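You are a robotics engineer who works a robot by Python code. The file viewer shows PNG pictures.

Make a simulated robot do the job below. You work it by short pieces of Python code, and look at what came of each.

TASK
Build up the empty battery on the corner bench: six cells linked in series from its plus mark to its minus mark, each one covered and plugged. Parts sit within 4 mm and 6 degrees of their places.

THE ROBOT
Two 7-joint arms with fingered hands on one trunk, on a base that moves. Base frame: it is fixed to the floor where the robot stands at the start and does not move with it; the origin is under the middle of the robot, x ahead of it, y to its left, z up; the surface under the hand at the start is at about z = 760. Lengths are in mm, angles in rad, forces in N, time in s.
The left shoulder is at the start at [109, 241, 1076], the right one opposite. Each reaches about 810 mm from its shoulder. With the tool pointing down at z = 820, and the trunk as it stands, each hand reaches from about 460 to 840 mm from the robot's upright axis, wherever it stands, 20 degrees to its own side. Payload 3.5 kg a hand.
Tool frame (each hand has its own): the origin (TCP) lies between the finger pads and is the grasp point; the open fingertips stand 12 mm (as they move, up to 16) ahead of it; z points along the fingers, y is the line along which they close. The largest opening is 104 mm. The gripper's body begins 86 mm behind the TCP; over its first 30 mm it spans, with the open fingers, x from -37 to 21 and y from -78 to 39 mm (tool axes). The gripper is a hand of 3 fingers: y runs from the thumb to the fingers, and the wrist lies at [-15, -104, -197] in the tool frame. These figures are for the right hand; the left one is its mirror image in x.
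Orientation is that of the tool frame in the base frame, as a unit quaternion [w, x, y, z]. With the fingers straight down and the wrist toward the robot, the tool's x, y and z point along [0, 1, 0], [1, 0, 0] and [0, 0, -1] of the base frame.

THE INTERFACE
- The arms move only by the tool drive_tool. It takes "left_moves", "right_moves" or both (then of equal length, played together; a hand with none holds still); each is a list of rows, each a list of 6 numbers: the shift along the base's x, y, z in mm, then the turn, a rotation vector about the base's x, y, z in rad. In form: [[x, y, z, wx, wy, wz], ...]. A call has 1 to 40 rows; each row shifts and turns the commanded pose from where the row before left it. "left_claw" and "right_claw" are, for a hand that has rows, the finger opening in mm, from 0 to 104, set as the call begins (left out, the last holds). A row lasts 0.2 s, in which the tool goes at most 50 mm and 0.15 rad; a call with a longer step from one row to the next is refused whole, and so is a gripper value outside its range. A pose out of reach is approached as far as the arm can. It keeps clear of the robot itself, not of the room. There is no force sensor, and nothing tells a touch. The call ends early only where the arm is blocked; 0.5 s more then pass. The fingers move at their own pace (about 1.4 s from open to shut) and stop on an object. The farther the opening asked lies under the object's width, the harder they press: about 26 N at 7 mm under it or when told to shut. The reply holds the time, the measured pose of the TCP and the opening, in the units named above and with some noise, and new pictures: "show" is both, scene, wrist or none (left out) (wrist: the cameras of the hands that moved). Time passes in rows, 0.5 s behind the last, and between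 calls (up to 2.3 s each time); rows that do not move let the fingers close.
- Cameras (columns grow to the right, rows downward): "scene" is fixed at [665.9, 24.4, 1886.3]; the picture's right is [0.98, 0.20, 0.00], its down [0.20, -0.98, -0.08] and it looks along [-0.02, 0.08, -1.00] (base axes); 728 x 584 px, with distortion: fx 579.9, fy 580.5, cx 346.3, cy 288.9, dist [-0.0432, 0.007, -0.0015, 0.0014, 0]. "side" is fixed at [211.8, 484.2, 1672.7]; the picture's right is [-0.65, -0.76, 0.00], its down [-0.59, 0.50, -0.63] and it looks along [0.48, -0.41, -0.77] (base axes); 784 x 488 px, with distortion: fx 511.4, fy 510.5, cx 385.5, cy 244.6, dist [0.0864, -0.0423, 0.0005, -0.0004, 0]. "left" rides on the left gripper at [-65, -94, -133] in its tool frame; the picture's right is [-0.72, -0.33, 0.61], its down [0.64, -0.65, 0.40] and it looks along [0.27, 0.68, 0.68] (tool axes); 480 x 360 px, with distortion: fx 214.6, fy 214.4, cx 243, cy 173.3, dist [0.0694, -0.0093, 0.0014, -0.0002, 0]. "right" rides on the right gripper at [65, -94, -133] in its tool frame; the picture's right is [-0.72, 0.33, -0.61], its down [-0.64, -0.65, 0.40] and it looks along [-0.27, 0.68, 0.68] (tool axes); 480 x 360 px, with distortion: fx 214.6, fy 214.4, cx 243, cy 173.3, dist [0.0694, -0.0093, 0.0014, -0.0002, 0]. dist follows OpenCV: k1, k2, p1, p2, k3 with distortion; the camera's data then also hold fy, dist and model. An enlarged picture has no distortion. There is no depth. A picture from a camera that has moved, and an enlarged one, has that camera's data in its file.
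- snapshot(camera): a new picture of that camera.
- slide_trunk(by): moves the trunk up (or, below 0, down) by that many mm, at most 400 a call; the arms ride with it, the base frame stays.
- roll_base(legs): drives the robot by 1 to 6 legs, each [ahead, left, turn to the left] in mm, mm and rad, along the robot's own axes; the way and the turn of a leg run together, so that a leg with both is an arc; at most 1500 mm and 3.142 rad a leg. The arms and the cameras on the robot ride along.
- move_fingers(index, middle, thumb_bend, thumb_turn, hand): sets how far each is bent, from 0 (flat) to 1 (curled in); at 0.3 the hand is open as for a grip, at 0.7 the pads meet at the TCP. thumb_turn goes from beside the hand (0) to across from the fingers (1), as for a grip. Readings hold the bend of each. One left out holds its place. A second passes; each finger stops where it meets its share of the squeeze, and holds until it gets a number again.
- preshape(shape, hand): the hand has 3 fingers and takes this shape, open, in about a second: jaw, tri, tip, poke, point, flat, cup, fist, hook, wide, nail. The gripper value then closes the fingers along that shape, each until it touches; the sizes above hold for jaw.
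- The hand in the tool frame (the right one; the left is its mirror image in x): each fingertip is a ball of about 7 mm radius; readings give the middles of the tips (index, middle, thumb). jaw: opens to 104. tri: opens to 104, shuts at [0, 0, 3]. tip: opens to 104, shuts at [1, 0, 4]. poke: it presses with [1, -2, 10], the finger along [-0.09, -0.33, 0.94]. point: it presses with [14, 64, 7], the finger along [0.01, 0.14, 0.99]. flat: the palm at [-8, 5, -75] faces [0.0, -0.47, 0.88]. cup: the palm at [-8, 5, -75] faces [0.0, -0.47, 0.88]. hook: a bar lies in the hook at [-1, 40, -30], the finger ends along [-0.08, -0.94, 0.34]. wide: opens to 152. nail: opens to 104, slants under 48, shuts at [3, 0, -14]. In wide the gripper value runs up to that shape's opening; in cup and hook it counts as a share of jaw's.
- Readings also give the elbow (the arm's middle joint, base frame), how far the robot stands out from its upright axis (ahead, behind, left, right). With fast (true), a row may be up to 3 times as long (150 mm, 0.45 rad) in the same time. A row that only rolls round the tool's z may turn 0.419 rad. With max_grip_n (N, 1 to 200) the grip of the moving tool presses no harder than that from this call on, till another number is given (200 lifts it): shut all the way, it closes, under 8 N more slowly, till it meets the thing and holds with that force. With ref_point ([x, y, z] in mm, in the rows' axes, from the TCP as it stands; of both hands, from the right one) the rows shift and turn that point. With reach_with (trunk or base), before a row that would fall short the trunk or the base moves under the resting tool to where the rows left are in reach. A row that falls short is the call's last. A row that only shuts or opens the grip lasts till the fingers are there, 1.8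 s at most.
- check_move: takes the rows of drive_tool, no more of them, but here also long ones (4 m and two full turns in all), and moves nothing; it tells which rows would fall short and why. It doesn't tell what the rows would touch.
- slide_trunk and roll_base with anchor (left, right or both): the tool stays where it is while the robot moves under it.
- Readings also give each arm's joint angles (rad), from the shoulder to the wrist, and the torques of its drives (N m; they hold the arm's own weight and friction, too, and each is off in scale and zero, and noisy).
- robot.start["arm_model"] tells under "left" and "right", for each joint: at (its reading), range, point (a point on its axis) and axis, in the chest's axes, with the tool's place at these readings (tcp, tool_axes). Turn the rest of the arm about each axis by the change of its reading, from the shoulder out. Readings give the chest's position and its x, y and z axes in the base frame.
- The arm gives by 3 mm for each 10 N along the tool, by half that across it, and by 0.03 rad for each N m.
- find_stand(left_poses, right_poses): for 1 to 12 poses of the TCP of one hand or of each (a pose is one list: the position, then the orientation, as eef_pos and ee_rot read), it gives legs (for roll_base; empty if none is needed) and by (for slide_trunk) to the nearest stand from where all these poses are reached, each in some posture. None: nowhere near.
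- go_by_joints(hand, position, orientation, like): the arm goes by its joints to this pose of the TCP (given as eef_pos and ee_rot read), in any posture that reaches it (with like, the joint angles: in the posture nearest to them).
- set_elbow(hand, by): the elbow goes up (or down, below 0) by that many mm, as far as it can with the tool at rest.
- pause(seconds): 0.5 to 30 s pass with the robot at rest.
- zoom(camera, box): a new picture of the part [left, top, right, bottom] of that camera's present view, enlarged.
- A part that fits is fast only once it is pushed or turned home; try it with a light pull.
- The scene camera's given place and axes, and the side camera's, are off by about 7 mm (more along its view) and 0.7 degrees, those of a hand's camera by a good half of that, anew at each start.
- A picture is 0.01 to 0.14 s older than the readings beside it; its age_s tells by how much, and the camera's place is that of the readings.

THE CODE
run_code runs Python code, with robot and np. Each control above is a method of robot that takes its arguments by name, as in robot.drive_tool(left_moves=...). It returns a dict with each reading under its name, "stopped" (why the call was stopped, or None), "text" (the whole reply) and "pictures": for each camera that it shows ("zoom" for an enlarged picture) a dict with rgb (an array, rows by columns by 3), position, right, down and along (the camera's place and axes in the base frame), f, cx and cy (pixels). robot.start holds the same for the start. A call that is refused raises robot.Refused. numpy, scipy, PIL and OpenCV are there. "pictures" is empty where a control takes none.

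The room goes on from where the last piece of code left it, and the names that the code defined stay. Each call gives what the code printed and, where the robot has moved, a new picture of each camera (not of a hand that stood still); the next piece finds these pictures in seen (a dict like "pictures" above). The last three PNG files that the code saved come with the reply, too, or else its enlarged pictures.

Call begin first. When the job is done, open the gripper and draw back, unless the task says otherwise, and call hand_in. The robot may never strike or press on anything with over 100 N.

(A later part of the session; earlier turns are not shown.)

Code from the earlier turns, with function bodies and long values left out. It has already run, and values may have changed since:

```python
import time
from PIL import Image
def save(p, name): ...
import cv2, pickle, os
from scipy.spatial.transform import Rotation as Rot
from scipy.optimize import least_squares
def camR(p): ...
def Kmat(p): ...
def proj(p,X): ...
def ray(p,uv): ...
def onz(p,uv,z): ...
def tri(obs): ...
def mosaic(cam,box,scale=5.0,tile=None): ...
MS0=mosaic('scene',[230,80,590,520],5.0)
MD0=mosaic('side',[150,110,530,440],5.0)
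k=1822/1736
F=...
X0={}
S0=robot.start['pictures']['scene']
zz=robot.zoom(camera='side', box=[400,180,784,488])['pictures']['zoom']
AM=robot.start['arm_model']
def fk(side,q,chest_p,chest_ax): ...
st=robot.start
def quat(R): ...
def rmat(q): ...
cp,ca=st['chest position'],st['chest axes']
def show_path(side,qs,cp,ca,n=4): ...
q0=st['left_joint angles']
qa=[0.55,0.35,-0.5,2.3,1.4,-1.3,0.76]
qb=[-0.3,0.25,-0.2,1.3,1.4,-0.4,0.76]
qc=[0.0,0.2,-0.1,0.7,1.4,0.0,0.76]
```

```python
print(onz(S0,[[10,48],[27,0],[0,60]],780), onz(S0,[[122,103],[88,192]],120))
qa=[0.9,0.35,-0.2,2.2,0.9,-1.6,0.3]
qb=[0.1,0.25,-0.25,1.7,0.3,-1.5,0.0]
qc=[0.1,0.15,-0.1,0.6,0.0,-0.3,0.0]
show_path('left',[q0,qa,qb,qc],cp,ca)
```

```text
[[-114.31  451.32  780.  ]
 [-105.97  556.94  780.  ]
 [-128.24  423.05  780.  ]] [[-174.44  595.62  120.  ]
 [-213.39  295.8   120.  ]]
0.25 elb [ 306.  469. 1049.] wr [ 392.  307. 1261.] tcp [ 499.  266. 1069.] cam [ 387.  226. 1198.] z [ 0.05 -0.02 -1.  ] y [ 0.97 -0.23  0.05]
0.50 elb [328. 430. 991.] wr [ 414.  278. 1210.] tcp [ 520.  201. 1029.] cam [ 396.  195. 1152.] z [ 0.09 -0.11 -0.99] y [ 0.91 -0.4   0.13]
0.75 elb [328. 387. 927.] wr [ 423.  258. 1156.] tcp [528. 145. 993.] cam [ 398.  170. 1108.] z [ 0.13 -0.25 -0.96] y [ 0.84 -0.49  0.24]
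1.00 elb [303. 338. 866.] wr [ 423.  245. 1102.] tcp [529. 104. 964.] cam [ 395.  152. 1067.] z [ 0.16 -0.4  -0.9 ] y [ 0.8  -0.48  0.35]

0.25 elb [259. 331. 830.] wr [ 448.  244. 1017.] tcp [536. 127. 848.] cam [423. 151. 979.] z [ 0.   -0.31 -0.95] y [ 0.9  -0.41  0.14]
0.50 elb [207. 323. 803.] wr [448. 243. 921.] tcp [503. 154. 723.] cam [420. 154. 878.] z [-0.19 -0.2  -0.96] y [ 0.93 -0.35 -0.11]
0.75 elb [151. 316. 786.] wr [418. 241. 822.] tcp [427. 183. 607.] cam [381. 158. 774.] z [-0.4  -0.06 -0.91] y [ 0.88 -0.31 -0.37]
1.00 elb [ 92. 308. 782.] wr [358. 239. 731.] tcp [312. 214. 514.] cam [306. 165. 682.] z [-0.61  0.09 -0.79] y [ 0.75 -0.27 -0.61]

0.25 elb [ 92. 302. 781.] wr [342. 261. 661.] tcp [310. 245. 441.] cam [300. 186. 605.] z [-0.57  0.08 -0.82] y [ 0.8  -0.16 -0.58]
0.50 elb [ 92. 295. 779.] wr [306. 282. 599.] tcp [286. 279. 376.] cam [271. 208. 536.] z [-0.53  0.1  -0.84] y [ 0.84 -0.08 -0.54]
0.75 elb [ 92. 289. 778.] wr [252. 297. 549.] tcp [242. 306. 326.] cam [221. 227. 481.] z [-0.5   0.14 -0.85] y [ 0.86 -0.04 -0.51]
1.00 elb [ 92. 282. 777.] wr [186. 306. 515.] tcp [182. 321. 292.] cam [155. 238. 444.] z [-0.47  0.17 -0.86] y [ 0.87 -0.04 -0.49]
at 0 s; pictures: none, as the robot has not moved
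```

```python
qa=[0.6,0.4,-0.35,2.3,1.0,-1.8,0.5]
qb=[-0.05,0.25,-0.25,1.8,0.5,-1.6,0.2]
qc=[0.0,0.15,-0.1,0.8,0.0,-0.3,0.0]
show_path('left',[q0,qa,qb,qc],cp,ca)
for q in (qa,qb,qc):
    P,R,_,_=fk('left',q,cp,ca); print(P,quat(R))
```

```text
0.25 elb [ 301.  470. 1035.] wr [ 404.  300. 1232.] tcp [ 483.  269. 1025.] cam [ 392.  221. 1167.] z [-0.1   0.02 -0.99] y [ 0.97 -0.2  -0.1 ]
0.50 elb [310. 435. 961.] wr [ 422.  263. 1151.] tcp [474. 205. 941.] cam [ 390.  184. 1093.] z [-0.19 -0.02 -0.98] y [ 0.91 -0.38 -0.17]
0.75 elb [285. 394. 884.] wr [ 415.  234. 1074.] tcp [439. 144. 870.] cam [ 369.  153. 1031.] z [-0.29 -0.12 -0.95] y [ 0.84 -0.51 -0.19]
1.00 elb [230. 349. 821.] wr [ 389.  213. 1008.] tcp [391.  90. 821.] cam [336. 128. 983.] z [-0.38 -0.26 -0.89] y [ 0.8  -0.58 -0.17]

0.25 elb [188. 339. 801.] wr [399. 218. 941.] tcp [387. 100. 751.] cam [351. 129. 920.] z [-0.47 -0.27 -0.84] y [ 0.82 -0.49 -0.3 ]
0.50 elb [143. 328. 789.] wr [390. 223. 868.] tcp [359. 116. 673.] cam [346. 132. 847.] z [-0.56 -0.26 -0.78] y [ 0.8  -0.4  -0.44]
0.75 elb [ 96. 318. 784.] wr [360. 228. 793.] tcp [304. 137. 597.] cam [317. 137. 772.] z [-0.67 -0.22 -0.71] y [ 0.74 -0.32 -0.59]
1.00 elb [ 48. 308. 788.] wr [310. 233. 724.] tcp [222. 161. 531.] cam [263. 144. 701.] z [-0.78 -0.16 -0.61] y [ 0.63 -0.26 -0.73]

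0.25 elb [ 51. 302. 786.] wr [298. 252. 663.] tcp [244. 196. 454.] cam [264. 163. 625.] z [-0.67 -0.15 -0.73] y [ 0.74 -0.12 -0.66]
0.50 elb [ 55. 295. 784.] wr [272. 271. 609.] tcp [245. 240. 389.] cam [245. 187. 556.] z [-0.57 -0.07 -0.82] y [ 0.82 -0.03 -0.57]
0.75 elb [ 58. 289. 782.] wr [232. 287. 563.] tcp [229. 280. 339.] cam [207. 210. 498.] z [-0.48  0.05 -0.88] y [ 0.88 -0.02 -0.48]
1.00 elb [ 62. 282. 780.] wr [182. 297. 528.] tcp [199. 306. 305.] cam [156. 228. 456.] z [-0.38  0.16 -0.91] y [ 0.91 -0.08 -0.4 ]

[390.52  89.8  820.79] [0.025519651991629456, 0.8558148635132949, 0.45977229746738096, -0.23566735292253074]
[222.04 160.84 531.35] [-0.20904157669825593, 0.6910314666973496, 0.5731723143375158, -0.387621760641212]
[199.49 305.95 304.94] [-0.19252567842062773, 0.7278832981200546, 0.6518558050308174, -0.09057470350033546]
at 0 s; pictures: none, as the robot has not moved
```

```python
LAST={}
def rd(r):
    LAST.update({k:v for k,v in r.items() if k not in('pictures','text')})
    if r.get('stopped'): print('STOPPED:',r['stopped'])
    return r
def brief(side='right'):
    L=LAST; print('t',L['t'],side,'pos',L[side+'_eef_pos'],'rot',L[side+'_ee_rot'],'open',L[side+'_opening'],'q',L[side+'_joint angles'],'elb',L[side+'_elbow'],'base',L['robot x, y, heading'],'chest',L['chest position'])
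def goq(side,q):
    P,R,_,_=fk(side,q,LAST['chest position'],LAST['chest axes'])
    r=rd(robot.go_by_joints(hand=side,position=[float(x) for x in P],orientation=quat(R),like=[float(x) for x in q])); brief(side); return r
rd(robot.start)
qc=[0.0,0.15,-0.1,0.95,0.0,-0.3,0.0]
r=goq('left',qa); print(r['text'])
if not r['stopped']: r=goq('left',qb)
if not r['stopped']: r=goq('left',qc)
print(LAST['stands out'])
```

```text
t 2.6 left pos [389.6, 90.0, 821.5] rot [0.026, 0.856, 0.459, -0.236] open 103.7 q [0.691, 0.569, -0.492, 2.302, 1.089, -1.632, 0.606] elb [242.9, 391.8, 849.0] base [-0.0, -0.4, -0.001] chest [89.5, -0.3, 1081.2]
t: 2.6
left_eef_pos: [389.6, 90.0, 821.5]
left_ee_rot: [0.026, 0.856, 0.459, -0.236]
left_opening: 103.7
left_shape: jaw
left_bend: [0.3, 0.3, 0.3, 0.97]
left_fingertips: [[-6.3, 58.0, 3.0], [10.7, 58.5, 4.2], [-0.2, -59.0, 2.5]]
left_joint angles: [0.691, 0.569, -0.492, 2.302, 1.089, -1.632, 0.606]
left_joint torques: [9.18, 2.39, 3.81, 3.82, 0.16, 0.91, 0.01]
left_elbow: [242.9, 391.8, 849.0]
right_eef_pos: [559.0, -97.8, 1043.1]
right_ee_rot: [0.0, 0.707, 0.707, -0.001]
right_opening: 103.5
right_shape: jaw
right_bend: [0.3, 0.3, 0.3, 0.97]
right_fingertips: [[6.1, 58.6, 2.9], [-10.7, 58.8, 3.9], [-0.6, -58.8, 1.9]]
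right_joint angles: [1.742, 0.367, -0.89, 1.812, 0.939, -2.011, 1.061]
right_joint torques: [9.65, 0.82, 4.21, 0.11, -0.32, 0.48, -0.11]
right_elbow: [398.4, -327.4, 1070.2]
trunk travel left (down, up): [-175.0, 579.0]
robot x, y, heading: [-0.0, -0.4, -0.001]
stands out: [635.0, 240.0, 465.0, 397.0]
chest position: [89.5, -0.3, 1081.2]
chest axes: [[0.9684, 0.0, -0.2496], [0.0, 1.0, 0.0], [0.2496, 0.0, 0.9684]]
t 4.5 left pos [221.1, 160.7, 529.1] rot [-0.207, 0.692, 0.572, -0.388] open 103.7 q [-0.051, 0.262, -0.26, 1.801, 0.511, -1.592, 0.206] elb [50.5, 311.5, 788.3] base [-0.0, -0.4, -0.001] chest [89.7, 0.4, 1081.5]
t 6.7 left pos [268.9, 294.0, 330.1] rot [-0.139, 0.74, 0.657, -0.042] open 103.8 q [0.002, 0.162, -0.126, 0.948, -0.028, -0.302, 0.054] elb [63.0, 285.8, 780.9] base [-0.0, -0.4, -0.001] chest [89.9, -0.5, 1082.5]
[635.0, 240.0, 340.0, 397.0]
at 7 s; pictures: scene, left, side
```

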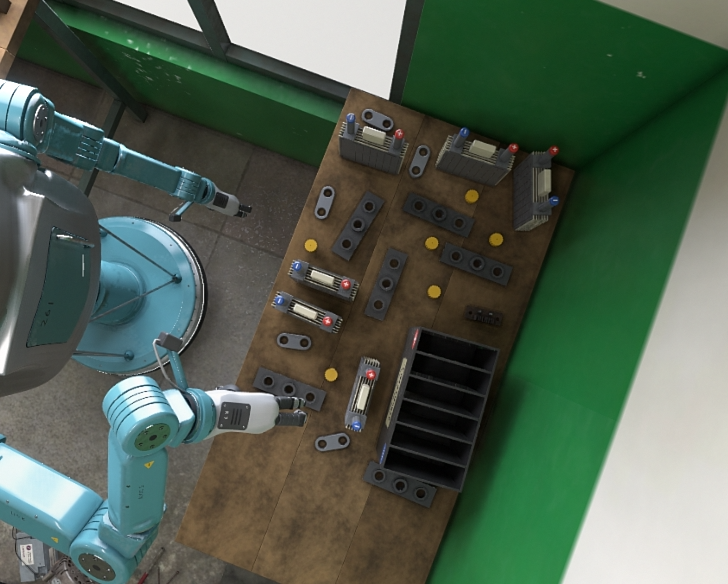

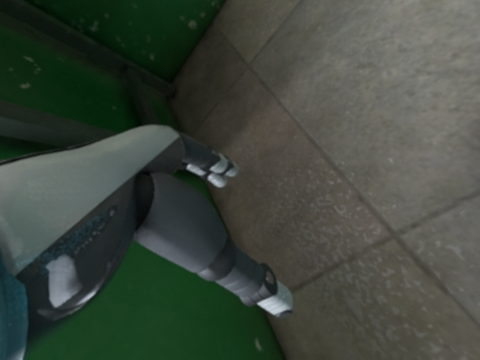

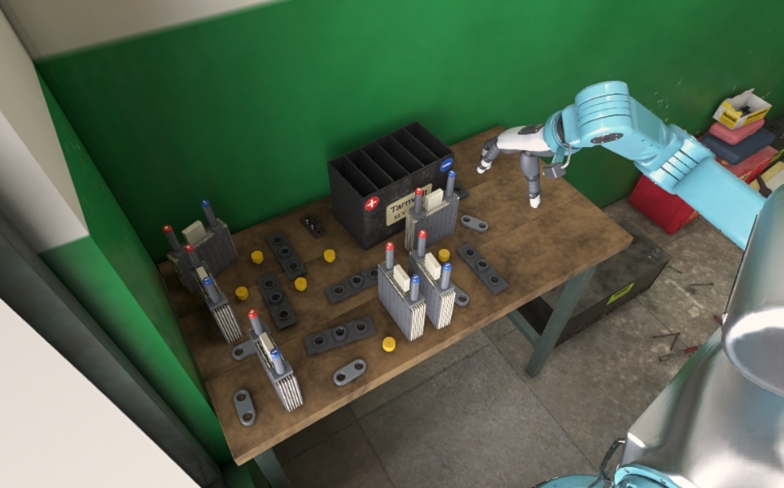

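```python
from scipy import ndimage as ndi
def marks(p,minarea=60):
    im=np.asarray(p['rgb']).astype(float); R,G,B=im[...,0],im[...,1],im[...,2]
    out=[]
    for col,m in (('+',(R>1.6*G)&(R>1.6*B)&(R>70)&(G<1.35*B+12)),('-',(B>1.45*R)&(B>1.25*G)&(B>70))):
        m=ndi.binary_closing(m,iterations=2)
        lab,n=ndi.label(m)
        for i,sl in enumerate(ndi.find_objects(lab)):
            mm=lab[sl]==i+1
            if mm.sum()<minarea: continue
            if sl[0].start==0 or sl[1].start==0 or sl[0].stop>=im.shape[0] or sl[1].stop>=im.shape[1]: continue
            pts=np.argwhere(mm)[:,::-1].astype(np.int32); hull=np.zeros(mm.shape,np.uint8); cv2.fillConvexPoly(hull,cv2.convexHull(pts),1); hull=hull>0
            w=im[sl].min(2)
            lo=np.percentile(w[mm],50); hi=np.percentile(w[hull],99.5)
            if hi-lo<35: continue
            wm=(w>lo+0.55*(hi-lo))&hull
            l2,n2=ndi.label(wm)
            if n2==0: continue
            j=np.argmax(ndi.sum(wm,l2,range(1,n2+1)))+1
            core=l2==j; reg=ndi.binary_dilation(core,iterations=1)&hull
            wt=np.clip((w-lo-0.3*(hi-lo))/(0.5*(hi-lo)),0,1)*reg
            cy,cx=ndi.center_of_mass(wt)
            out.append((col,np.array([cx+sl[1].start,cy+sl[0].start]),hull.sum(),core.sum()))
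    return out
def zoomat(cam,full,X,half=None,scale=6.0):
    H,W=full['rgb'].shape[:2]; uv=proj(full,X)[0]; tw,th=W/scale,H/scale
    x0=min(max(uv[0]-tw/2,0),W-tw); y0=min(max(uv[1]-th/2,0),H-th)
    return robot.zoom(camera=cam,box=[float(x0),float(y0),float(x0+tw),float(y0+th)])['pictures']['zoom']
def strip(p): return {k:v for k,v in p.items() if k!='rgb'}
XF={n:X0[n].copy() for n in X0 if n[-1] in '+-'}
for nm,M in (('scene',MS0),('side',MD0)):
    for c,uv,a,b in marks(M,300): print(nm,c,uv,a,b)
full=robot.snapshot(camera='right')['pictures']['right']; print(strip(full))
for n,X in XF.items(): print(n,proj(full,X),proj(full,X-[0,0,25]))
z=zoomat('right',full,XF['E+']-[0,0,15],scale=5); save(z,'z1.png'); print(strip(z),marks(z))
```

```text
scene + [855.47 273.93] 1791 180
scene + [1431.42  341.22] 1891 191
scene + [1636.82  352.97] 1817 189
scene + [ 586.48 1028.63] 1600 198
scene + [ 493.72 1214.92] 1628 201
scene + [ 932.32 1301.66] 1047 111
scene + [ 712.74 1483.05] 1772 208
scene - [611.19 193.28] 1592 102
scene - [1184.    264.46] 1826 106
scene - [1637.42  608.08] 1867 110
scene - [340.7  938.64] 1571 111
scene - [ 252.63 1110.47] 1588 115
scene - [ 640.3  1741.86] 1874 123
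scene - [ 779.26 1852.28] 1147 17
side + [1320.94  391.53] 1223 109
side + [1084.77  460.26] 3337 584
side + [ 72.94 582.16] 1263 126
side + [1338.55  605.41] 1400 133
side + [1173.88  665.88] 1507 135
side + [179.45 676.67] 1503 137
side + [ 490.33 1000.19] 1909 178
side - [1456.69  268.34] 2698 258
side - [1485.   304.7] 1127 57
side - [257.52 454.18] 1225 63
side - [1462.92  768.64] 1525 88
side - [1303.83  830.25] 1635 86
side - [268.42 837.53] 1639 92
side - [ 594.54 1218.21] 2022 156
{'position': array([ 463.9,  -32.6, 1176.8]), 'right': array([ 0.33, -0.72,  0.61]), 'down': array([-0.65, -0.64, -0.4 ]), 'along': array([ 0.68, -0.27, -0.68]), 'f': 214.6, 'cx': 243.0, 'cy': 173.3, 'fy': 214.4, 'dist': array([ 0.07, -0.01,  0.  , -0.  ,  0.  ]), 'model': 'radial', 'age_s': 0.029}
A- [[-30.27 -15.8 ]] [[-192.6  -107.95]]
A+ [[-171.45 -206.42]] [[-164.59 -172.49]]
B- [[ -62.25 -201.33]] [[ -57.04 -169.21]]
B+ [[  23.06 -165.99]] [[  24.21 -139.8 ]]
C- [[118.43 -97.4 ]] [[115.49 -78.81]]
C+ [[  60.7 -157.7]] [[  60.08 -134.58]]
D- [[-26.32  73.86]] [[-19.92  95.21]]
D+ [[84.69 57.06]] [[82.08 74.19]]
E- [[ 35.42 140.73]] [[ 35.83 155.15]]
E+ [[128.76 110.5 ]] [[123.19 123.28]]
F- [[250.69 158.77]] [[240.85 165.7 ]]
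F+ [[211.31 118.44]] [[202.96 127.82]]
{'position': array([ 463.9,  -32.6, 1176.8]), 'right': array([ 0.33, -0.72,  0.61]), 'down': array([-0.65, -0.64, -0.4 ]), 'along': array([ 0.68, -0.27, -0.68]), 'f': 1082.1, 'cx': 815.7, 'cy': 451.3, 'age_s': 0.029} [('+', array([15.93,  3.85]), np.int64(165), np.int64(3)), ('+', array([472.72,  41.4 ]), np.int64(1802), np.int64(124)), ('+', array([219.01, 201.35]), np.int64(4260), np.int64(401))]
at 7 s; pictures: z1.png
```

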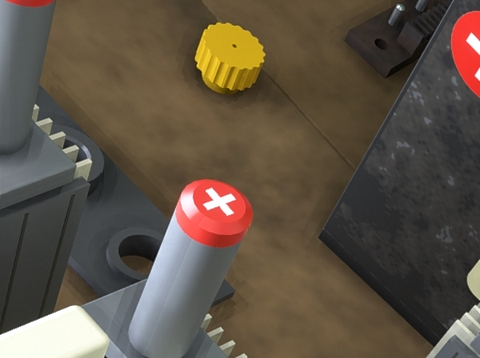

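```python
OBS=[]  # (cam, camdata, name, uv, viewid)
def nearest(ms,col,uv,maxd):
    c=[(np.linalg.norm(m[1]-uv),m) for m in ms if m[0]==col]
    if not c: return None
    d,m=min(c,key=lambda x:x[0]); return m if d<maxd else None
MD1=mosaic('side',[150,110,530,440],5.0)
for nm,M in (('scene',MS0),('side',MD1)):
    ms=marks(M,300)
    for n,X in XF.items():
        m=nearest(ms,n[-1],proj(M,X)[0],40)
        if nm=='side' and n=='A-': OBS.append((nm,strip(M),n,np.array([602,1198.]),nm)); continue
        OBS.append((nm,strip(M),n,m[1],nm))
for c,cd,n,uv,v in OBS:
    if c=='scene': XF[n]=onz(cd,uv,XF[n][2]-30)[0]
DELTA={'scene':np.zeros(6),'side':np.zeros(6),'right':np.zeros(6)}
def corr(cam,p,d=None):
    d=DELTA[cam] if d is None else d
    R=camR(p); q=dict(p); q['position']=np.asarray(p['position'])+R.T@d[:3]
    R2=Rot.from_rotvec(d[3:]).as_matrix().T@R
    q['right'],q['down'],q['along']=R2; return q
VIEW=[0]
def observe(maxd=70):
    full=robot.snapshot(camera='right')['pictures']['right']; fc=corr('right',full); VIEW[0]+=1; got=[]
    for n,X in XF.items():
        dc=(X-fc['position'])@camR(fc).T
        if dc[2]<50 or np.hypot(dc[0],dc[1])/dc[2]>1.25: continue
        uv=proj(fc,X)[0]
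        if not(25<uv[0]<455 and 20<uv[1]<340): continue
        z=zoomat('right',fc,X,scale=5); m=nearest(marks(z,300),n[-1],proj(corr('right',z),X)[0],maxd)
        if m is not None and m[3]>25: OBS.append(('right',strip(z),n,m[1],VIEW[0])); got.append(n)
    print('view',VIEW[0],got)
observe()
TR=[(0,LAST['chest position'],LAST['chest axes'])]
for i in range(3):
    r=rd(robot.slide_trunk(by=100)); brief(); print(LAST['chest axes'][0],LAST['trunk travel left (down, up)'],LAST['stands out'],LAST['left_eef_pos'])
    TR.append((100*(i+1),LAST['chest position'],LAST['chest axes'])); observe()
```

```text
view 1 ['D+', 'E-', 'E+', 'F-', 'F+']
t 8.6 right pos [558.9, -98.3, 1142.1] rot [-0.001, 0.707, 0.707, -0.002] open 103.5 q [1.562, 0.267, -0.777, 1.658, 0.761, -2.009, 0.876] elb [369.4, -297.9, 1152.1] base [0.1, -0.4, -0.001] chest [52.5, 0.0, 1180.7]
[0.9889, 0.0, -0.1485] [-275.0, 479.0] [636.0, 240.0, 338.0, 372.0] [269.3, 294.1, 428.8]
view 2 ['D+', 'E-', 'E+', 'F-', 'F+']
t 10.4 right pos [559.1, -97.2, 1241.9] rot [0.001, 0.707, 0.707, 0.002] open 103.5 q [1.435, 0.166, -0.653, 1.545, 0.578, -2.007, 0.716] elb [347.6, -274.4, 1237.8] base [-0.0, -0.4, -0.001] chest [28.5, -0.1, 1280.4]
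[0.9971, 0.0, -0.0762] [-375.0, 379.0] [635.0, 240.0, 336.0, 342.0] [267.8, 293.6, 528.9]
view 3 ['C-', 'D+', 'E-', 'E+', 'F-', 'F+']
t 12.3 right pos [558.7, -97.4, 1341.2] rot [0.001, 0.707, 0.707, 0.002] open 103.5 q [1.342, 0.068, -0.529, 1.468, 0.407, -2.004, 0.576] elb [328.9, -248.0, 1325.2] base [-0.0, -0.4, -0.001] chest [11.0, -0.2, 1380.4]
[0.9995, 0.0, -0.0302] [-475.0, 279.0] [635.0, 240.0, 335.0, 312.0] [268.6, 294.1, 630.0]
view 4 ['B+', 'C-', 'C+', 'D+', 'E-', 'E+', 'F-', 'F+']
at 12 s; pictures: scene, right, left, side, 087_zoom.png, 088_zoom.png, 089_zoom.png
```

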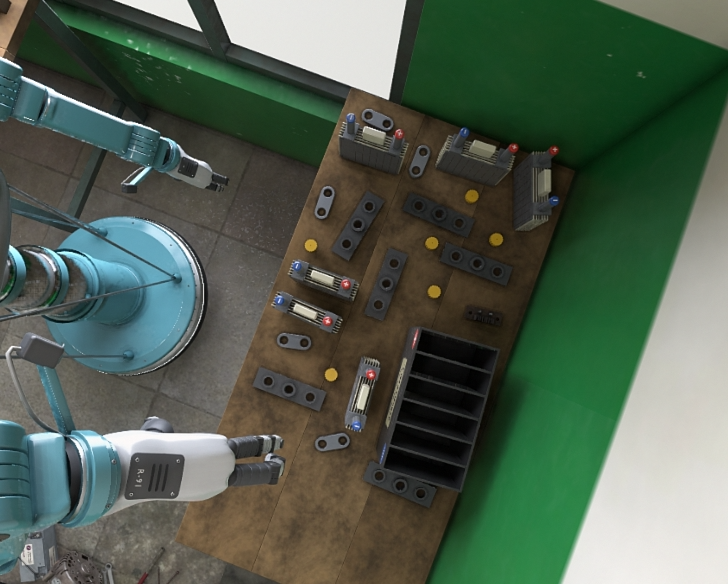

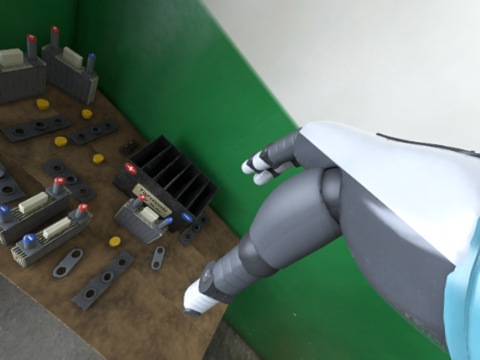

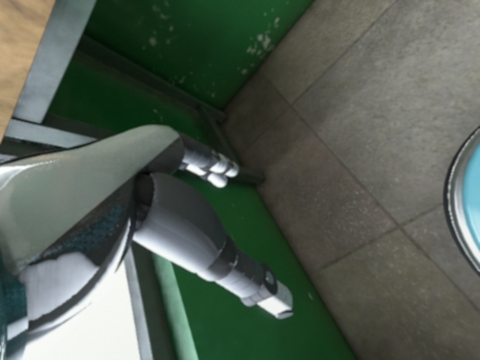

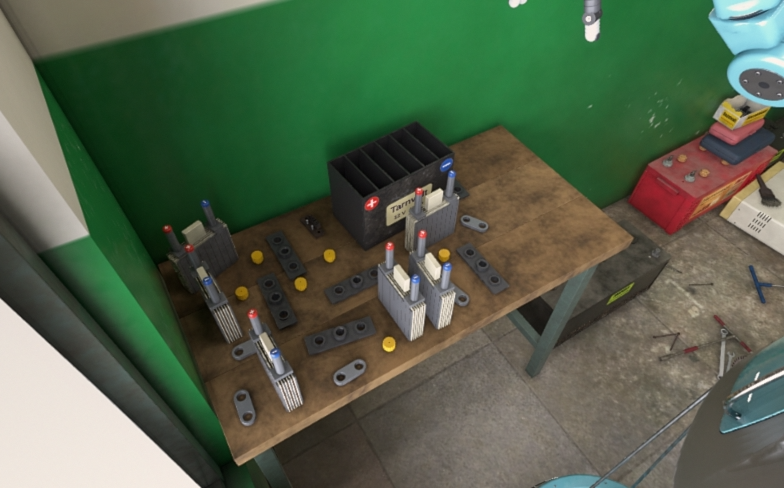

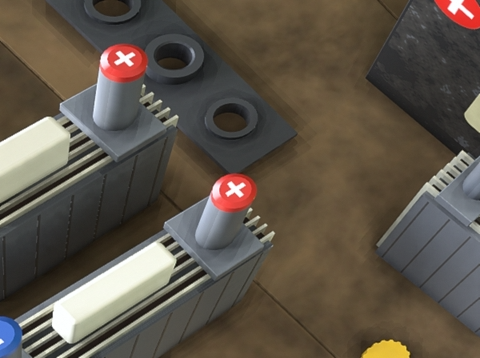

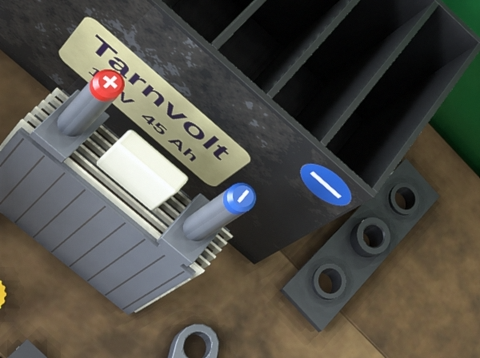

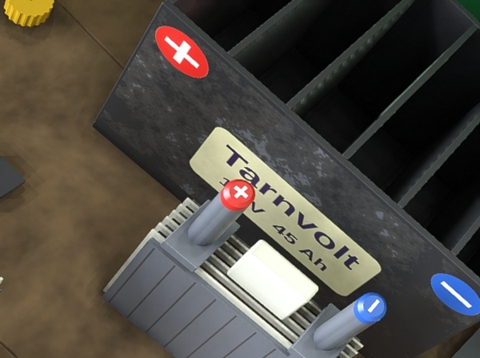

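```python
def tiny(): Image.fromarray(np.zeros((8,8,3),np.uint8)).save('tiny.png')
def rodr(a,t):
    K=np.array([[0,-a[2],a[1]],[a[2],0,-a[0]],[-a[1],a[0],0]]); return np.eye(3)+np.sin(t)*K+(1-np.cos(t))*K@K
MM={s:dict(ax=np.array(AM[s]['axis'])/np.linalg.norm(AM[s]['axis'],axis=1,keepdims=True),pt=np.array(AM[s]['point']),at=np.array(AM[s]['at']),tcp=np.array(AM[s]['tcp']),TA=Rot.from_matrix(np.array(AM[s]['tool_axes']).T).as_matrix(),rg=np.array(AM[s]['range'])) for s in AM}
def fk(side,q,chest_p,chest_ax):
    m=MM[side]; R=np.array(chest_ax,float).T; t=np.array(chest_p,float); pts=np.zeros((7,3)); axs=np.zeros((7,3))
    for i in range(7):
        pts[i]=R@m['pt'][i]+t; axs[i]=R@m['ax'][i]
        Ri=rodr(m['ax'][i],q[i]-m['at'][i]); t=t+R@(m['pt'][i]-Ri@m['pt'][i]); R=R@Ri
    return R@m['tcp']+t,R@m['TA'],pts,axs
def ik(side,P,Rt,cp,ca,q0,it=60,marg=0.0):
    q=np.array(q0,float); lo=MM[side]['rg'][:,0]+marg; hi=MM[side]['rg'][:,1]-marg
    for k in range(it):
        p,R,pts,axs=fk(side,q,cp,ca)
        e=np.r_[(P-p)/300,cv2.Rodrigues(Rt@R.T)[0].ravel()]
        if np.abs(e).max()<3e-4: return q,True
        J=np.r_[np.cross(axs,p-pts).T/300,axs.T]
        w=np.ones(7)
        for _ in range(3):
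            Jw=J*w; dq=Jw.T@np.linalg.solve(Jw@Jw.T+1e-3*np.eye(6),e)*w
            bad=((q<=lo+1e-6)&(dq<0))|((q>=hi-1e-6)&(dq>0))
            if not bad.any(): break
            w[bad]=0
        n=np.abs(dq).max()
        if n>0.4: dq*=0.4/n
        q=np.clip(q+dq,lo,hi)
    return q,False
def Rz(a): return rodr(np.array([0,0,1.]),a)
RD=np.array([[0,1,0],[1,0,0],[0,0,-1.]])
def Rtool(yaw_deg): return Rz(np.radians(yaw_deg))@RD   # tool y points along yaw
def chest(bx,by,hd,h):
    x=np.interp(h,[0,100,200,300,400],[89.5,52.5,28.5,11,3]); pit=np.interp(h,[0,100,200,300,400],[.252,.149,.076,.030,.01])
    R=Rz(hd)@rodr(np.array([0,1.,0]),pit); return Rz(hd)@np.array([x,0,0])+[bx,by,1081+h],R.T
SEEDS=[[1.44,0.17,-0.65,1.55,0.58,-1.9,0.72],[1.3,1.0,-1.2,1.2,1.0,-1.2,1.0],[1.2,0.8,-1.5,1.0,0,-1.0,0.0],[1.2,0.5,-0.5,1.0,0.5,-1.3,-1.0],[1.2,0.5,-0.5,1.0,0.5,-1.3,2.0]]
def reach(P,yaw,stand,marg=0.05):
    cp,ca=chest(*stand)
    for s in SEEDS:
        q,ok=ik('right',np.array(P,float),Rtool(yaw),cp,ca,s,marg=marg)
        if ok: return q
    return None
yaws=list(range(-120,181,30))
T={'slot1':(845,35,925),'slot1hi':(845,35,1110),'slot6':(828,-165,925),'slot6hi':(828,-165,1110),'A':(645,372,905),'C':(952,348,905),'E':(590,45,905),'L1':(642,448,766),'P2':(912,255,778),'K6':(815,-235,772)}
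print('yaws',yaws)
t0=time.time()
for stand in [(230,0,0,100),(230,0,0,200),(230,0,0,300),(250,100,0.5,100),(250,100,0.5,200),(280,180,0.7,100)]:
    print(stand)
    for n,P in T.items(): print('  %-8s'%n,''.join('#' if reach(P,y,stand) is not None else '.' for y in yaws))
print(time.time()-t0)
```

```text
yaws [-120, -90, -60, -30, 0, 30, 60, 90, 120, 150, 180]
(230, 0, 0, 100)
  slot1    ...####....
  slot1hi  ...####....
  slot6    .#######...
  slot6hi  .#######...
  A        ...........
  C        ...........
  E        ..#########
  L1       ...........
  P2       ...........
  K6       .#######...
(230, 0, 0, 200)
  slot1    ....###....
  slot1hi  ...####....
  slot6    ..#####....
  slot6hi  .#######...
  A        ...........
  C        ...........
  E        ..#########
  L1       ...........
  P2       ...........
  K6       ..####.....
(230, 0, 0, 300)
  slot1    ...........
  slot1hi  ....###....
  slot6    ...###.....
  slot6hi  ..#####....
  A        ...........
  C        ...........
  E        ..########.
  L1       ...........
  P2       ...........
  K6       ...........
(250, 100, 0.5, 100)
  slot1    .##########
  slot1hi  .#########.
  slot6    .##########
  slot6hi  .########..
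  A        ...########
  C        .....#.....
  E        #........##
  L1       .....####..
  P2       ...####....
  K6       ##########.
(250, 100, 0.5, 200)
  slot1    .##########
  slot1hi  ###########
  slot6    ###########
  slot6hi  ###########
  A        ...#######.
  C        ...........
  E        #.##...####
  L1       ......#....
  P2       ...........
  K6       ########...
(280, 180, 0.7, 100)
  slot1    .##########
  slot1hi  .########..
  slot6    ###########
  slot6hi  ##########.
  A        ##..#######
  C        ..#######..
  E        ...........
  L1       #.#########
  P2       .########..
  K6       ##########.
78.86979746818542
at 12 s; pictures: none, as the robot has not moved
```

```python
qd=[-0.1,0.12,-0.1,0.45,0.0,-0.3,0.0]
show_path('left',[LAST['left_joint angles'],qd],LAST['chest position'],LAST['chest axes'],n=2)
goq('left',qd)
r=rd(robot.slide_trunk(by=-200)); brief('left'); brief(); print(LAST['stands out'])
def base_to(x,y,hd,anchor=None):
    bx,by,h=LAST['robot x, y, heading']; d=Rz(-h)@np.array([x-bx,y-by,0]); legs=[]
    if np.hypot(d[0],d[1])>3: legs.append([float(d[0]),float(d[1]),0.0])
    if abs(hd-h)>0.01: legs.append([0.0,0.0,float(hd-h)])
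    if not legs: return
    r=rd(robot.roll_base(legs=legs) if anchor is None else robot.roll_base(legs=legs,anchor=anchor)); print('base',LAST['robot x, y, heading'],LAST['stands out']); return r
observe()
base_to(60,50,0.35); brief(); observe()
tiny()
```

```text
0.50 elb [  43.  276. 1079.] wr [151. 294. 822.] tcp [161. 303. 598.] cam [124. 224. 751.] z [-0.42  0.16 -0.89] y [ 0.9  -0.06 -0.43]
1.00 elb [  20.  274. 1079.] wr [ 80. 296. 806.] tcp [ 48. 308. 585.] cam [ 42. 226. 740.] z [-0.58  0.15 -0.8 ] y [ 0.81 -0.03 -0.59]

t 14.0 left pos [48.9, 308.6, 585.4] rot [-0.267, 0.697, 0.643, -0.171] open 103.8 q [-0.082, 0.126, -0.138, 0.415, 0.005, -0.279, 0.03] elb [24.7, 275.0, 1079.4] base [-0.0, -0.4, -0.001] chest [10.7, -0.2, 1380.5]
t 17.0 left pos [49.6, 307.6, 386.0] rot [-0.267, 0.697, 0.643, -0.171] open 103.8 q [-0.089, 0.12, -0.084, 0.522, -0.033, -0.265, 0.024] elb [27.4, 274.8, 882.4] base [-0.0, -0.4, -0.001] chest [52.6, 0.3, 1182.7]
t 17.0 right pos [559.5, -97.9, 1143.1] rot [-0.001, 0.708, 0.707, 0.0] open 103.5 q [1.557, 0.264, -0.771, 1.66, 0.752, -2.012, 0.873] elb [369.9, -301.2, 1153.4] base [-0.0, -0.4, -0.001] chest [52.6, 0.3, 1182.7]
[635.0, 240.0, 342.0, 371.0]
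view 5 ['D+', 'E-', 'E+', 'F-', 'F+']
base [56.6, 51.7, 0.353] [634.0, 240.0, 342.0, 371.0]
t 19.3 right pos [618.2, 152.6, 1143.2] rot [0.0, 0.57, 0.822, -0.002] open 103.5 q [1.555, 0.265, -0.771, 1.662, 0.75, -2.012, 0.873] elb [512.0, -100.3, 1149.0] base [56.6, 51.7, 0.353] chest [110.0, 69.1, 1182.1]
view 6 ['A-', 'A+', 'B-', 'B+', 'C-', 'C+', 'D-', 'D+', 'E+', 'F+']
at 19 s; pictures: scene, right, left, side, tiny.png
```

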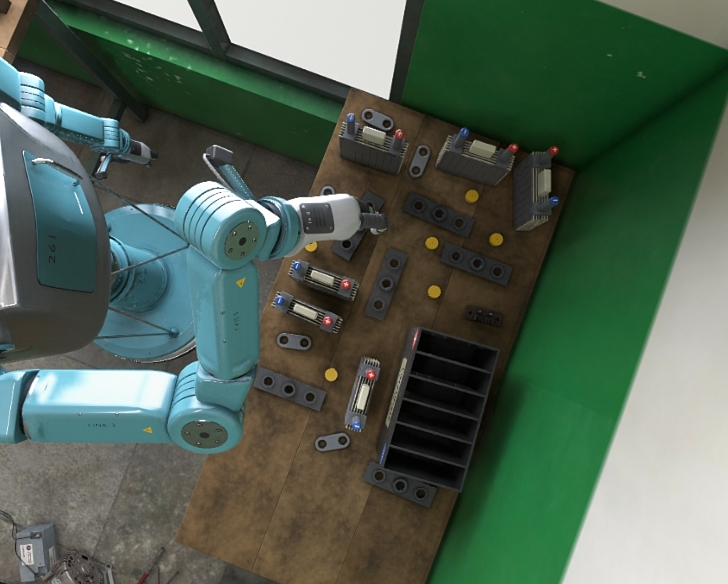

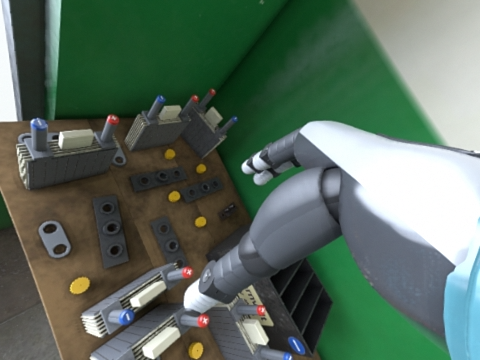

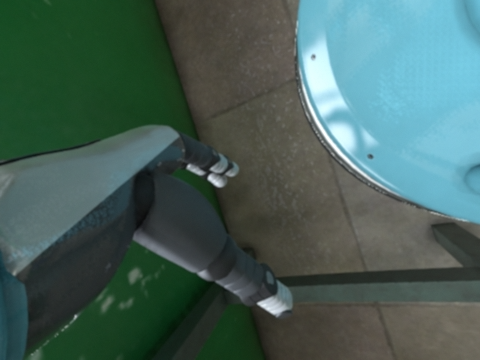

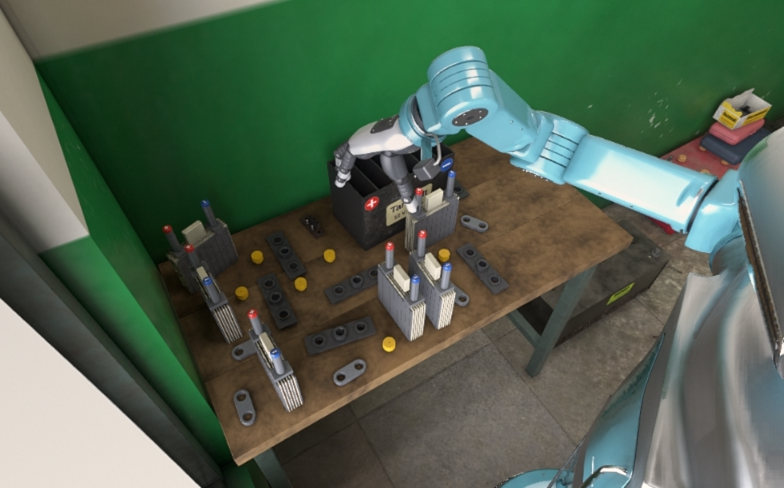

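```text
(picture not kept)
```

```python
def pose(): return np.array(LAST['right_eef_pos']),rmat(LAST['right_ee_rot'])
def rows_to(P,R,step=45,astep=0.13,P0=None,R0=None):
    if P0 is None: P0,R0=pose()
    d=np.asarray(P,float)-P0; w=Rot.from_matrix(R@R0.T).as_rotvec() if R is not None else np.zeros(3)
    n=int(max(1,np.ceil(np.linalg.norm(d)/step),np.ceil(np.linalg.norm(w)/astep)))
    return [[float(x) for x in np.r_[d/n,w/n]]]*n
def drive(rows,**kw):
    for i in range(0,len(rows),40):
        r=rd(robot.drive_tool(right_moves=rows[i:i+40],**kw))
        if r['stopped']: break
    return r
def err(P,R):
    P0,R0=pose(); return np.asarray(P,float)-P0,Rot.from_matrix(R@R0.T).as_rotvec()
def move(P,R,step=45,astep=0.13,quiet=False,**kw):
    r=drive(rows_to(P,R,step,astep),**kw); e,w=err(P,R)
    if not quiet: print('at',LAST['right_eef_pos'],'err',e.round(1),np.degrees(w).round(2),'open',LAST['right_opening'],'q',LAST['right_joint angles'],'elb',LAST['right_elbow'])
    return r
base_to(190,50,0.353)
observe()
r=move([700,130,1060],Rtool(20)); observe()
r=move([720,100,1060],Rtool(60)); observe()
r=move([720,30,1060],Rtool(95)); observe()
print(robot.check_move(right_moves=rows_to([720,30,1060],Rtool(150)))['text'])
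tiny()
```

```text
base [196.4, 47.4, 0.354] [635.0, 240.0, 342.0, 371.0]
view 7 ['B-', 'B+', 'C-', 'C+']
at [700.5, 129.7, 1060.3] err [-0.5  0.3 -0.3] [-0.15  0.38  0.21] open 103.5 q [1.494, 0.487, -1.04, 2.028, 0.878, -1.895, 1.222] elb [648.4, -167.3, 1131.1]
view 8 ['A+', 'B-', 'B+', 'C-', 'C+', 'D+']
at [720.6, 101.6, 1060.3] err [-0.6 -1.6 -0.3] [ 0.19 -0.17 -0.09] open 103.5 q [1.45, 0.73, -0.951, 1.932, 1.272, -1.457, 0.389] elb [633.5, -238.9, 1131.3]
view 9 ['A-', 'A+', 'B-', 'B+', 'C+', 'D+']
at [719.5, 29.2, 1059.2] err [0.5 0.8 0.8] [-0.11 -0.   -0.16] open 103.5 q [1.361, 0.874, -0.812, 1.778, 1.733, -1.501, -0.457] elb [613.5, -285.8, 1123.0]
view 10 ['A-', 'D-', 'D+', 'E-', 'E+', 'F+']
every row is in reach
right fingertips at the last pose, as now bent (base frame): [[667.0, 54.0, 1057.0], [674.0, 70.0, 1056.0], [771.0, 1.0, 1059.0]]
at 25 s; pictures: scene, right, left, side, tiny.png
```

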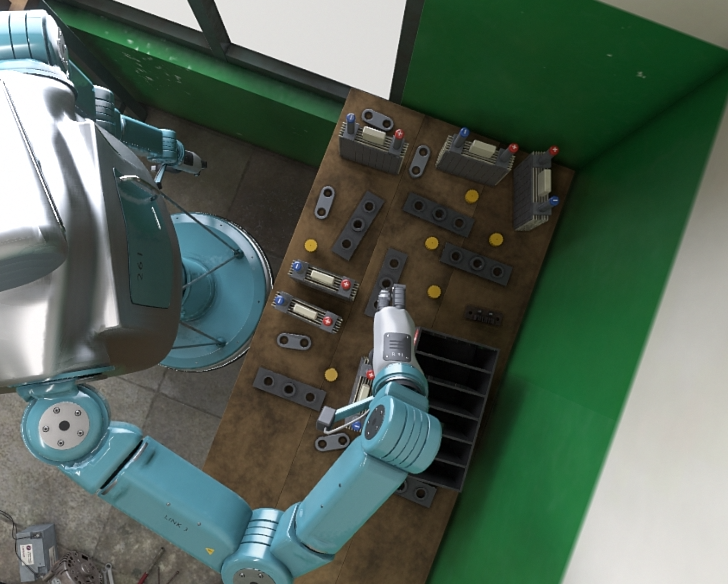

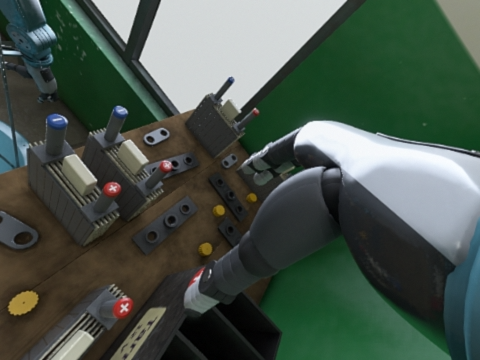

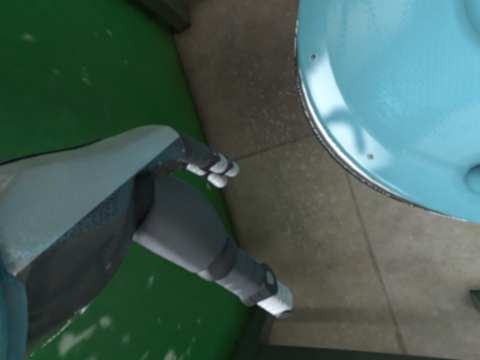

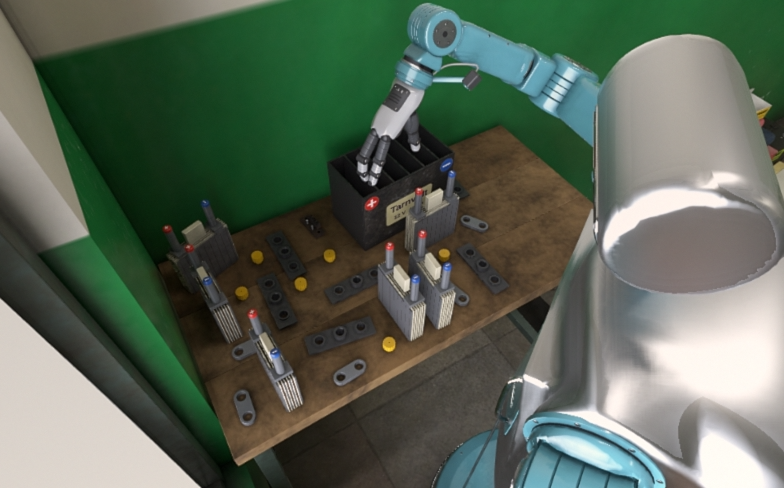

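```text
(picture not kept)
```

```python
r=move([660,90,1080],Rtool(135)); observe()
r=move([760,-60,1080],Rtool(95)); observe()
r=move([760,-40,1090],Rtool(30)); observe()
r=move([740,120,1070],Rtool(0)); observe()
r=move([690,210,1060],Rtool(35)); observe()
r=move([660,200,1080],Rtool(75)); observe()
names=sorted(XF)
def BA(viewsig=(0.3,0.001)):
    views=sorted({o[4] for o in OBS if o[0]=='right'}); vi={v:i for i,v in enumerate(views)}; ni={n:i for i,n in enumerate(names)}
    x0=np.r_[DELTA['scene'],DELTA['side'],DELTA['right'],np.concatenate([XF[n] for n in names]),np.zeros(6*len(views))]
    Rs=[camR(o[1]) for o in OBS]
    def res(x,detail=False):
        D={'scene':x[:6],'side':x[6:12],'right':x[12:18]}; X=x[18:18+3*len(names)].reshape(-1,3); V=x[18+3*len(names):].reshape(-1,6); out=[]
        DR={k:cv2.Rodrigues(d[3:])[0] for k,d in D.items()}; VR=[cv2.Rodrigues(v[3:])[0] for v in V]
        for (c,cd,n,uv,v),R in zip(OBS,Rs):
            pc=DR[c].T@(R@(X[ni[n]]-cd['position'])-D[c][:3])
            if c=='right': pc=VR[vi[v]].T@(pc-V[vi[v],:3])
            out.append((np.array([cd['f']*pc[0]/pc[2]+cd['cx'],cd['f']*pc[1]/pc[2]+cd['cy']])-uv))
        if detail: return np.array(out)
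        pri=[D['scene'][:3]/12,D['scene'][3:]/0.013,D['side'][:3]/12,D['side'][3:]/0.013,D['right'][:3]/5,D['right'][3:]/0.008,(V[:,:3]/viewsig[0]).ravel(),(V[:,3:]/viewsig[1]).ravel()]
        return np.r_[np.array(out).ravel()/0.6,np.concatenate(pri)]
    s=least_squares(res,x0,loss='soft_l1',f_scale=2.0,x_scale='jac'); x=s.x
    DELTA.update(scene=x[:6],side=x[6:12],right=x[12:18])
    for i,n in enumerate(names): XF[n]=x[18+3*i:21+3*i]
    e=res(x,True); V=x[18+3*len(names):].reshape(-1,6)
    cov=np.linalg.inv(s.jac.T@s.jac); sd=np.sqrt(np.diag(cov))
    for k in DELTA: print(k,DELTA[k][:3],np.degrees(DELTA[k][3:]))
    for i,n in enumerate(names): print(n,XF[n],sd[18+3*i:21+3*i])
    print('rms',np.sqrt((e**2).mean()),'worst',[(OBS[i][0],OBS[i][2],OBS[i][4],e[i].round(1)) for i in np.argsort(-np.abs(e).max(1))[:8]])
    print(np.c_[V[:,:3],V[:,3:]*1000])
BA()
for c in 'ABCDEF': print(c,np.linalg.norm(XF[c+'+']-XF[c+'-']))
tiny()
```

```text
at [660.0, 89.7, 1081.3] err [ 0.   0.3 -1.3] [-0.13  0.32  0.23] open 103.5 q [1.473, 0.553, -0.855, 1.604, 1.915, -1.775, -0.864] elb [643.7, -190.0, 1130.2]
view 11 ['B-', 'B+', 'D-', 'D+', 'E-', 'E+']
at [760.4, -59.0, 1079.9] err [-0.4 -1.   0.1] [-0.09 -0.46  0.07] open 103.5 q [1.368, 0.995, -0.726, 1.583, 1.838, -1.646, -0.7] elb [597.0, -317.4, 1139.2]
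view 12 ['A-', 'A+', 'B-', 'D-', 'D+', 'E-', 'E+', 'F-', 'F+']
at [761.7, -39.3, 1089.4] err [-1.7 -0.7  0.6] [-0.1   0.06  0.  ] open 103.5 q [1.443, 1.075, -0.843, 2.053, 1.243, -1.569, 0.677] elb [585.3, -334.1, 1153.1]
view 13 ['C-', 'F+']
at [738.5, 119.7, 1068.8] err [1.5 0.3 1.2] [ 0.24 -0.08 -0.32] open 104.0 q [1.738, 0.492, -1.307, 1.855, 0.998, -1.873, 1.534] elb [647.1, -163.9, 1190.9]
view 14 ['B+', 'C-', 'F+']
at [690.5, 208.5, 1061.3] err [-0.5  1.5 -1.3] [-0.06 -0.36  0.28] open 104.0 q [1.737, 0.387, -1.332, 1.827, 1.061, -1.545, 1.14] elb [649.3, -135.8, 1190.5]
view 15 ['A-', 'A+', 'B-', 'B+', 'C+']
at [661.2, 201.9, 1081.1] err [-1.2 -1.9 -1.1] [ 0.13  0.1  -0.05] open 104.0 q [1.681, 0.492, -1.199, 1.824, 1.395, -1.319, 0.368] elb [648.7, -164.2, 1181.9]
view 16 ['A-', 'A+']
scene [-2.99 -1.92 -7.72] [-0.47  0.02  0.6 ]
side [ 0.69  5.03 -5.42] [-0.36  0.1   0.19]
right [1.28 0.84 2.07] [0.18 0.48 0.02]
A+ [688.83 362.15 946.76] [0.38 0.42 4.4 ]
A- [603.46 373.83 946.64] [0.37 0.43 4.4 ]
B+ [881.36 375.21 947.3 ] [0.54 0.51 4.42]
B- [795.65 385.5  947.17] [0.47 0.48 4.41]
C+ [949.02 383.96 947.46] [0.65 0.57 4.43]
C- [963.34 299.13 947.42] [0.6  0.49 4.43]
D+ [648.    97.11 946.56] [0.2  0.23 4.38]
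D- [562.94 111.73 946.13] [0.25 0.31 4.39]
E+ [629.7   31.46 946.72] [0.21 0.23 4.38]
E- [545.62  50.27 946.34] [0.22 0.25 4.38]
F+ [715.62 -40.35 947.64] [0.25 0.25 4.38]
F- [ 707.96 -125.93  947.52] [0.32 0.31 4.39]
rms 2.3067853702826646 worst [('right', 'D-', 6, array([21.3,  9.2])), ('right', 'B-', 11, array([12.9, 15.2])), ('right', 'B-', 12, array([10.9,  5.3])), ('right', 'A-', 16, array([ 5.3, -0.8])), ('right', 'F-', 1, array([ 3.4, -2. ])), ('right', 'D+', 12, array([ 0.2, -2.7])), ('right', 'A+', 16, array([-2.6,  0.6])), ('right', 'A-', 12, array([-2.4,  0.8]))]
[[ 0.2   0.29  0.13 -0.74  2.55 -2.23]
 [-0.25  0.17  0.1  -0.52 -0.8  -0.43]
 [ 0.11  0.02  0.29 -0.22  1.57  0.78]
 [-0.39 -0.39  0.02  1.95 -3.29  1.14]
 [-0.15  0.13  0.46 -0.7  -0.11 -0.25]
 [ 0.35  0.52 -0.6  -0.46  0.01 -1.95]
 [-0.29  0.05 -0.2   0.31 -1.84 -0.59]
 [-0.33  0.09 -0.05 -0.09  0.2   0.51]
 [-0.19 -0.23  0.91 -0.17 -1.52 -0.18]
 [ 0.2  -0.1  -0.54  0.18 -0.18  0.22]
 [ 0.31  0.25  0.11 -0.22  1.77 -0.71]
 [-0.04 -0.04 -1.39 -1.91  0.41  1.29]
 [-0.15  0.07 -0.45  1.06 -1.56 -0.56]
 [ 0.37 -0.27  0.68  0.66  1.8   0.25]
 [ 0.09 -0.36 -0.07  0.73  0.12  0.8 ]
 [ 0.14 -0.16  0.12  0.31  0.46  1.16]]
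A 86.1675190356705
B 86.32438012113495
C 86.03323813544066
D 86.30278674698984
E 86.15491686085274
F 85.92418835386091
at 36 s; pictures: scene, right, side, tiny.png
```

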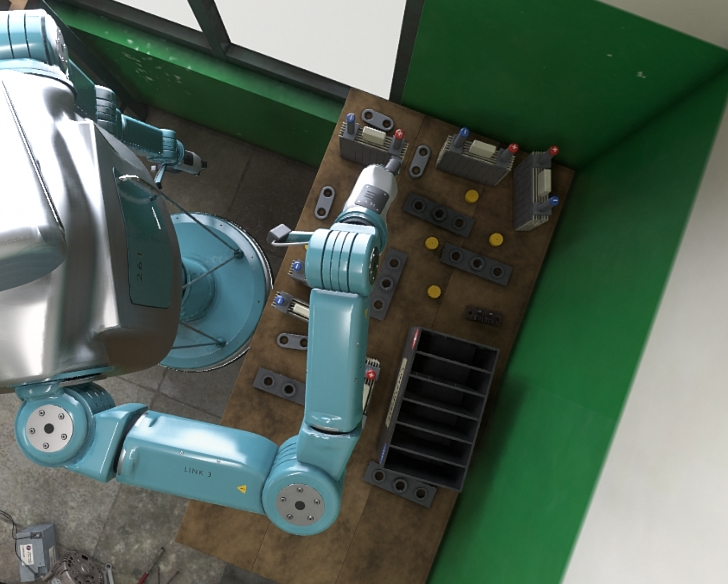

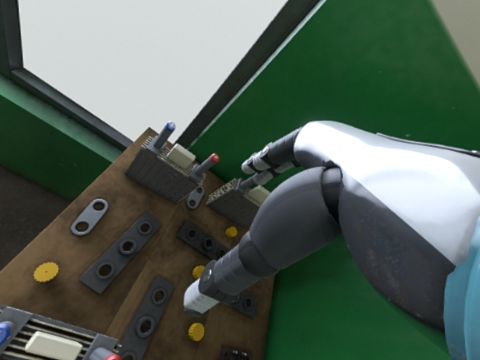

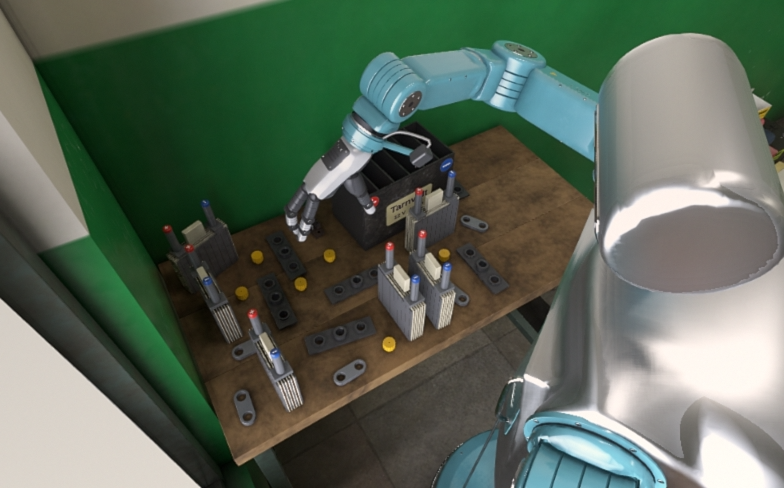

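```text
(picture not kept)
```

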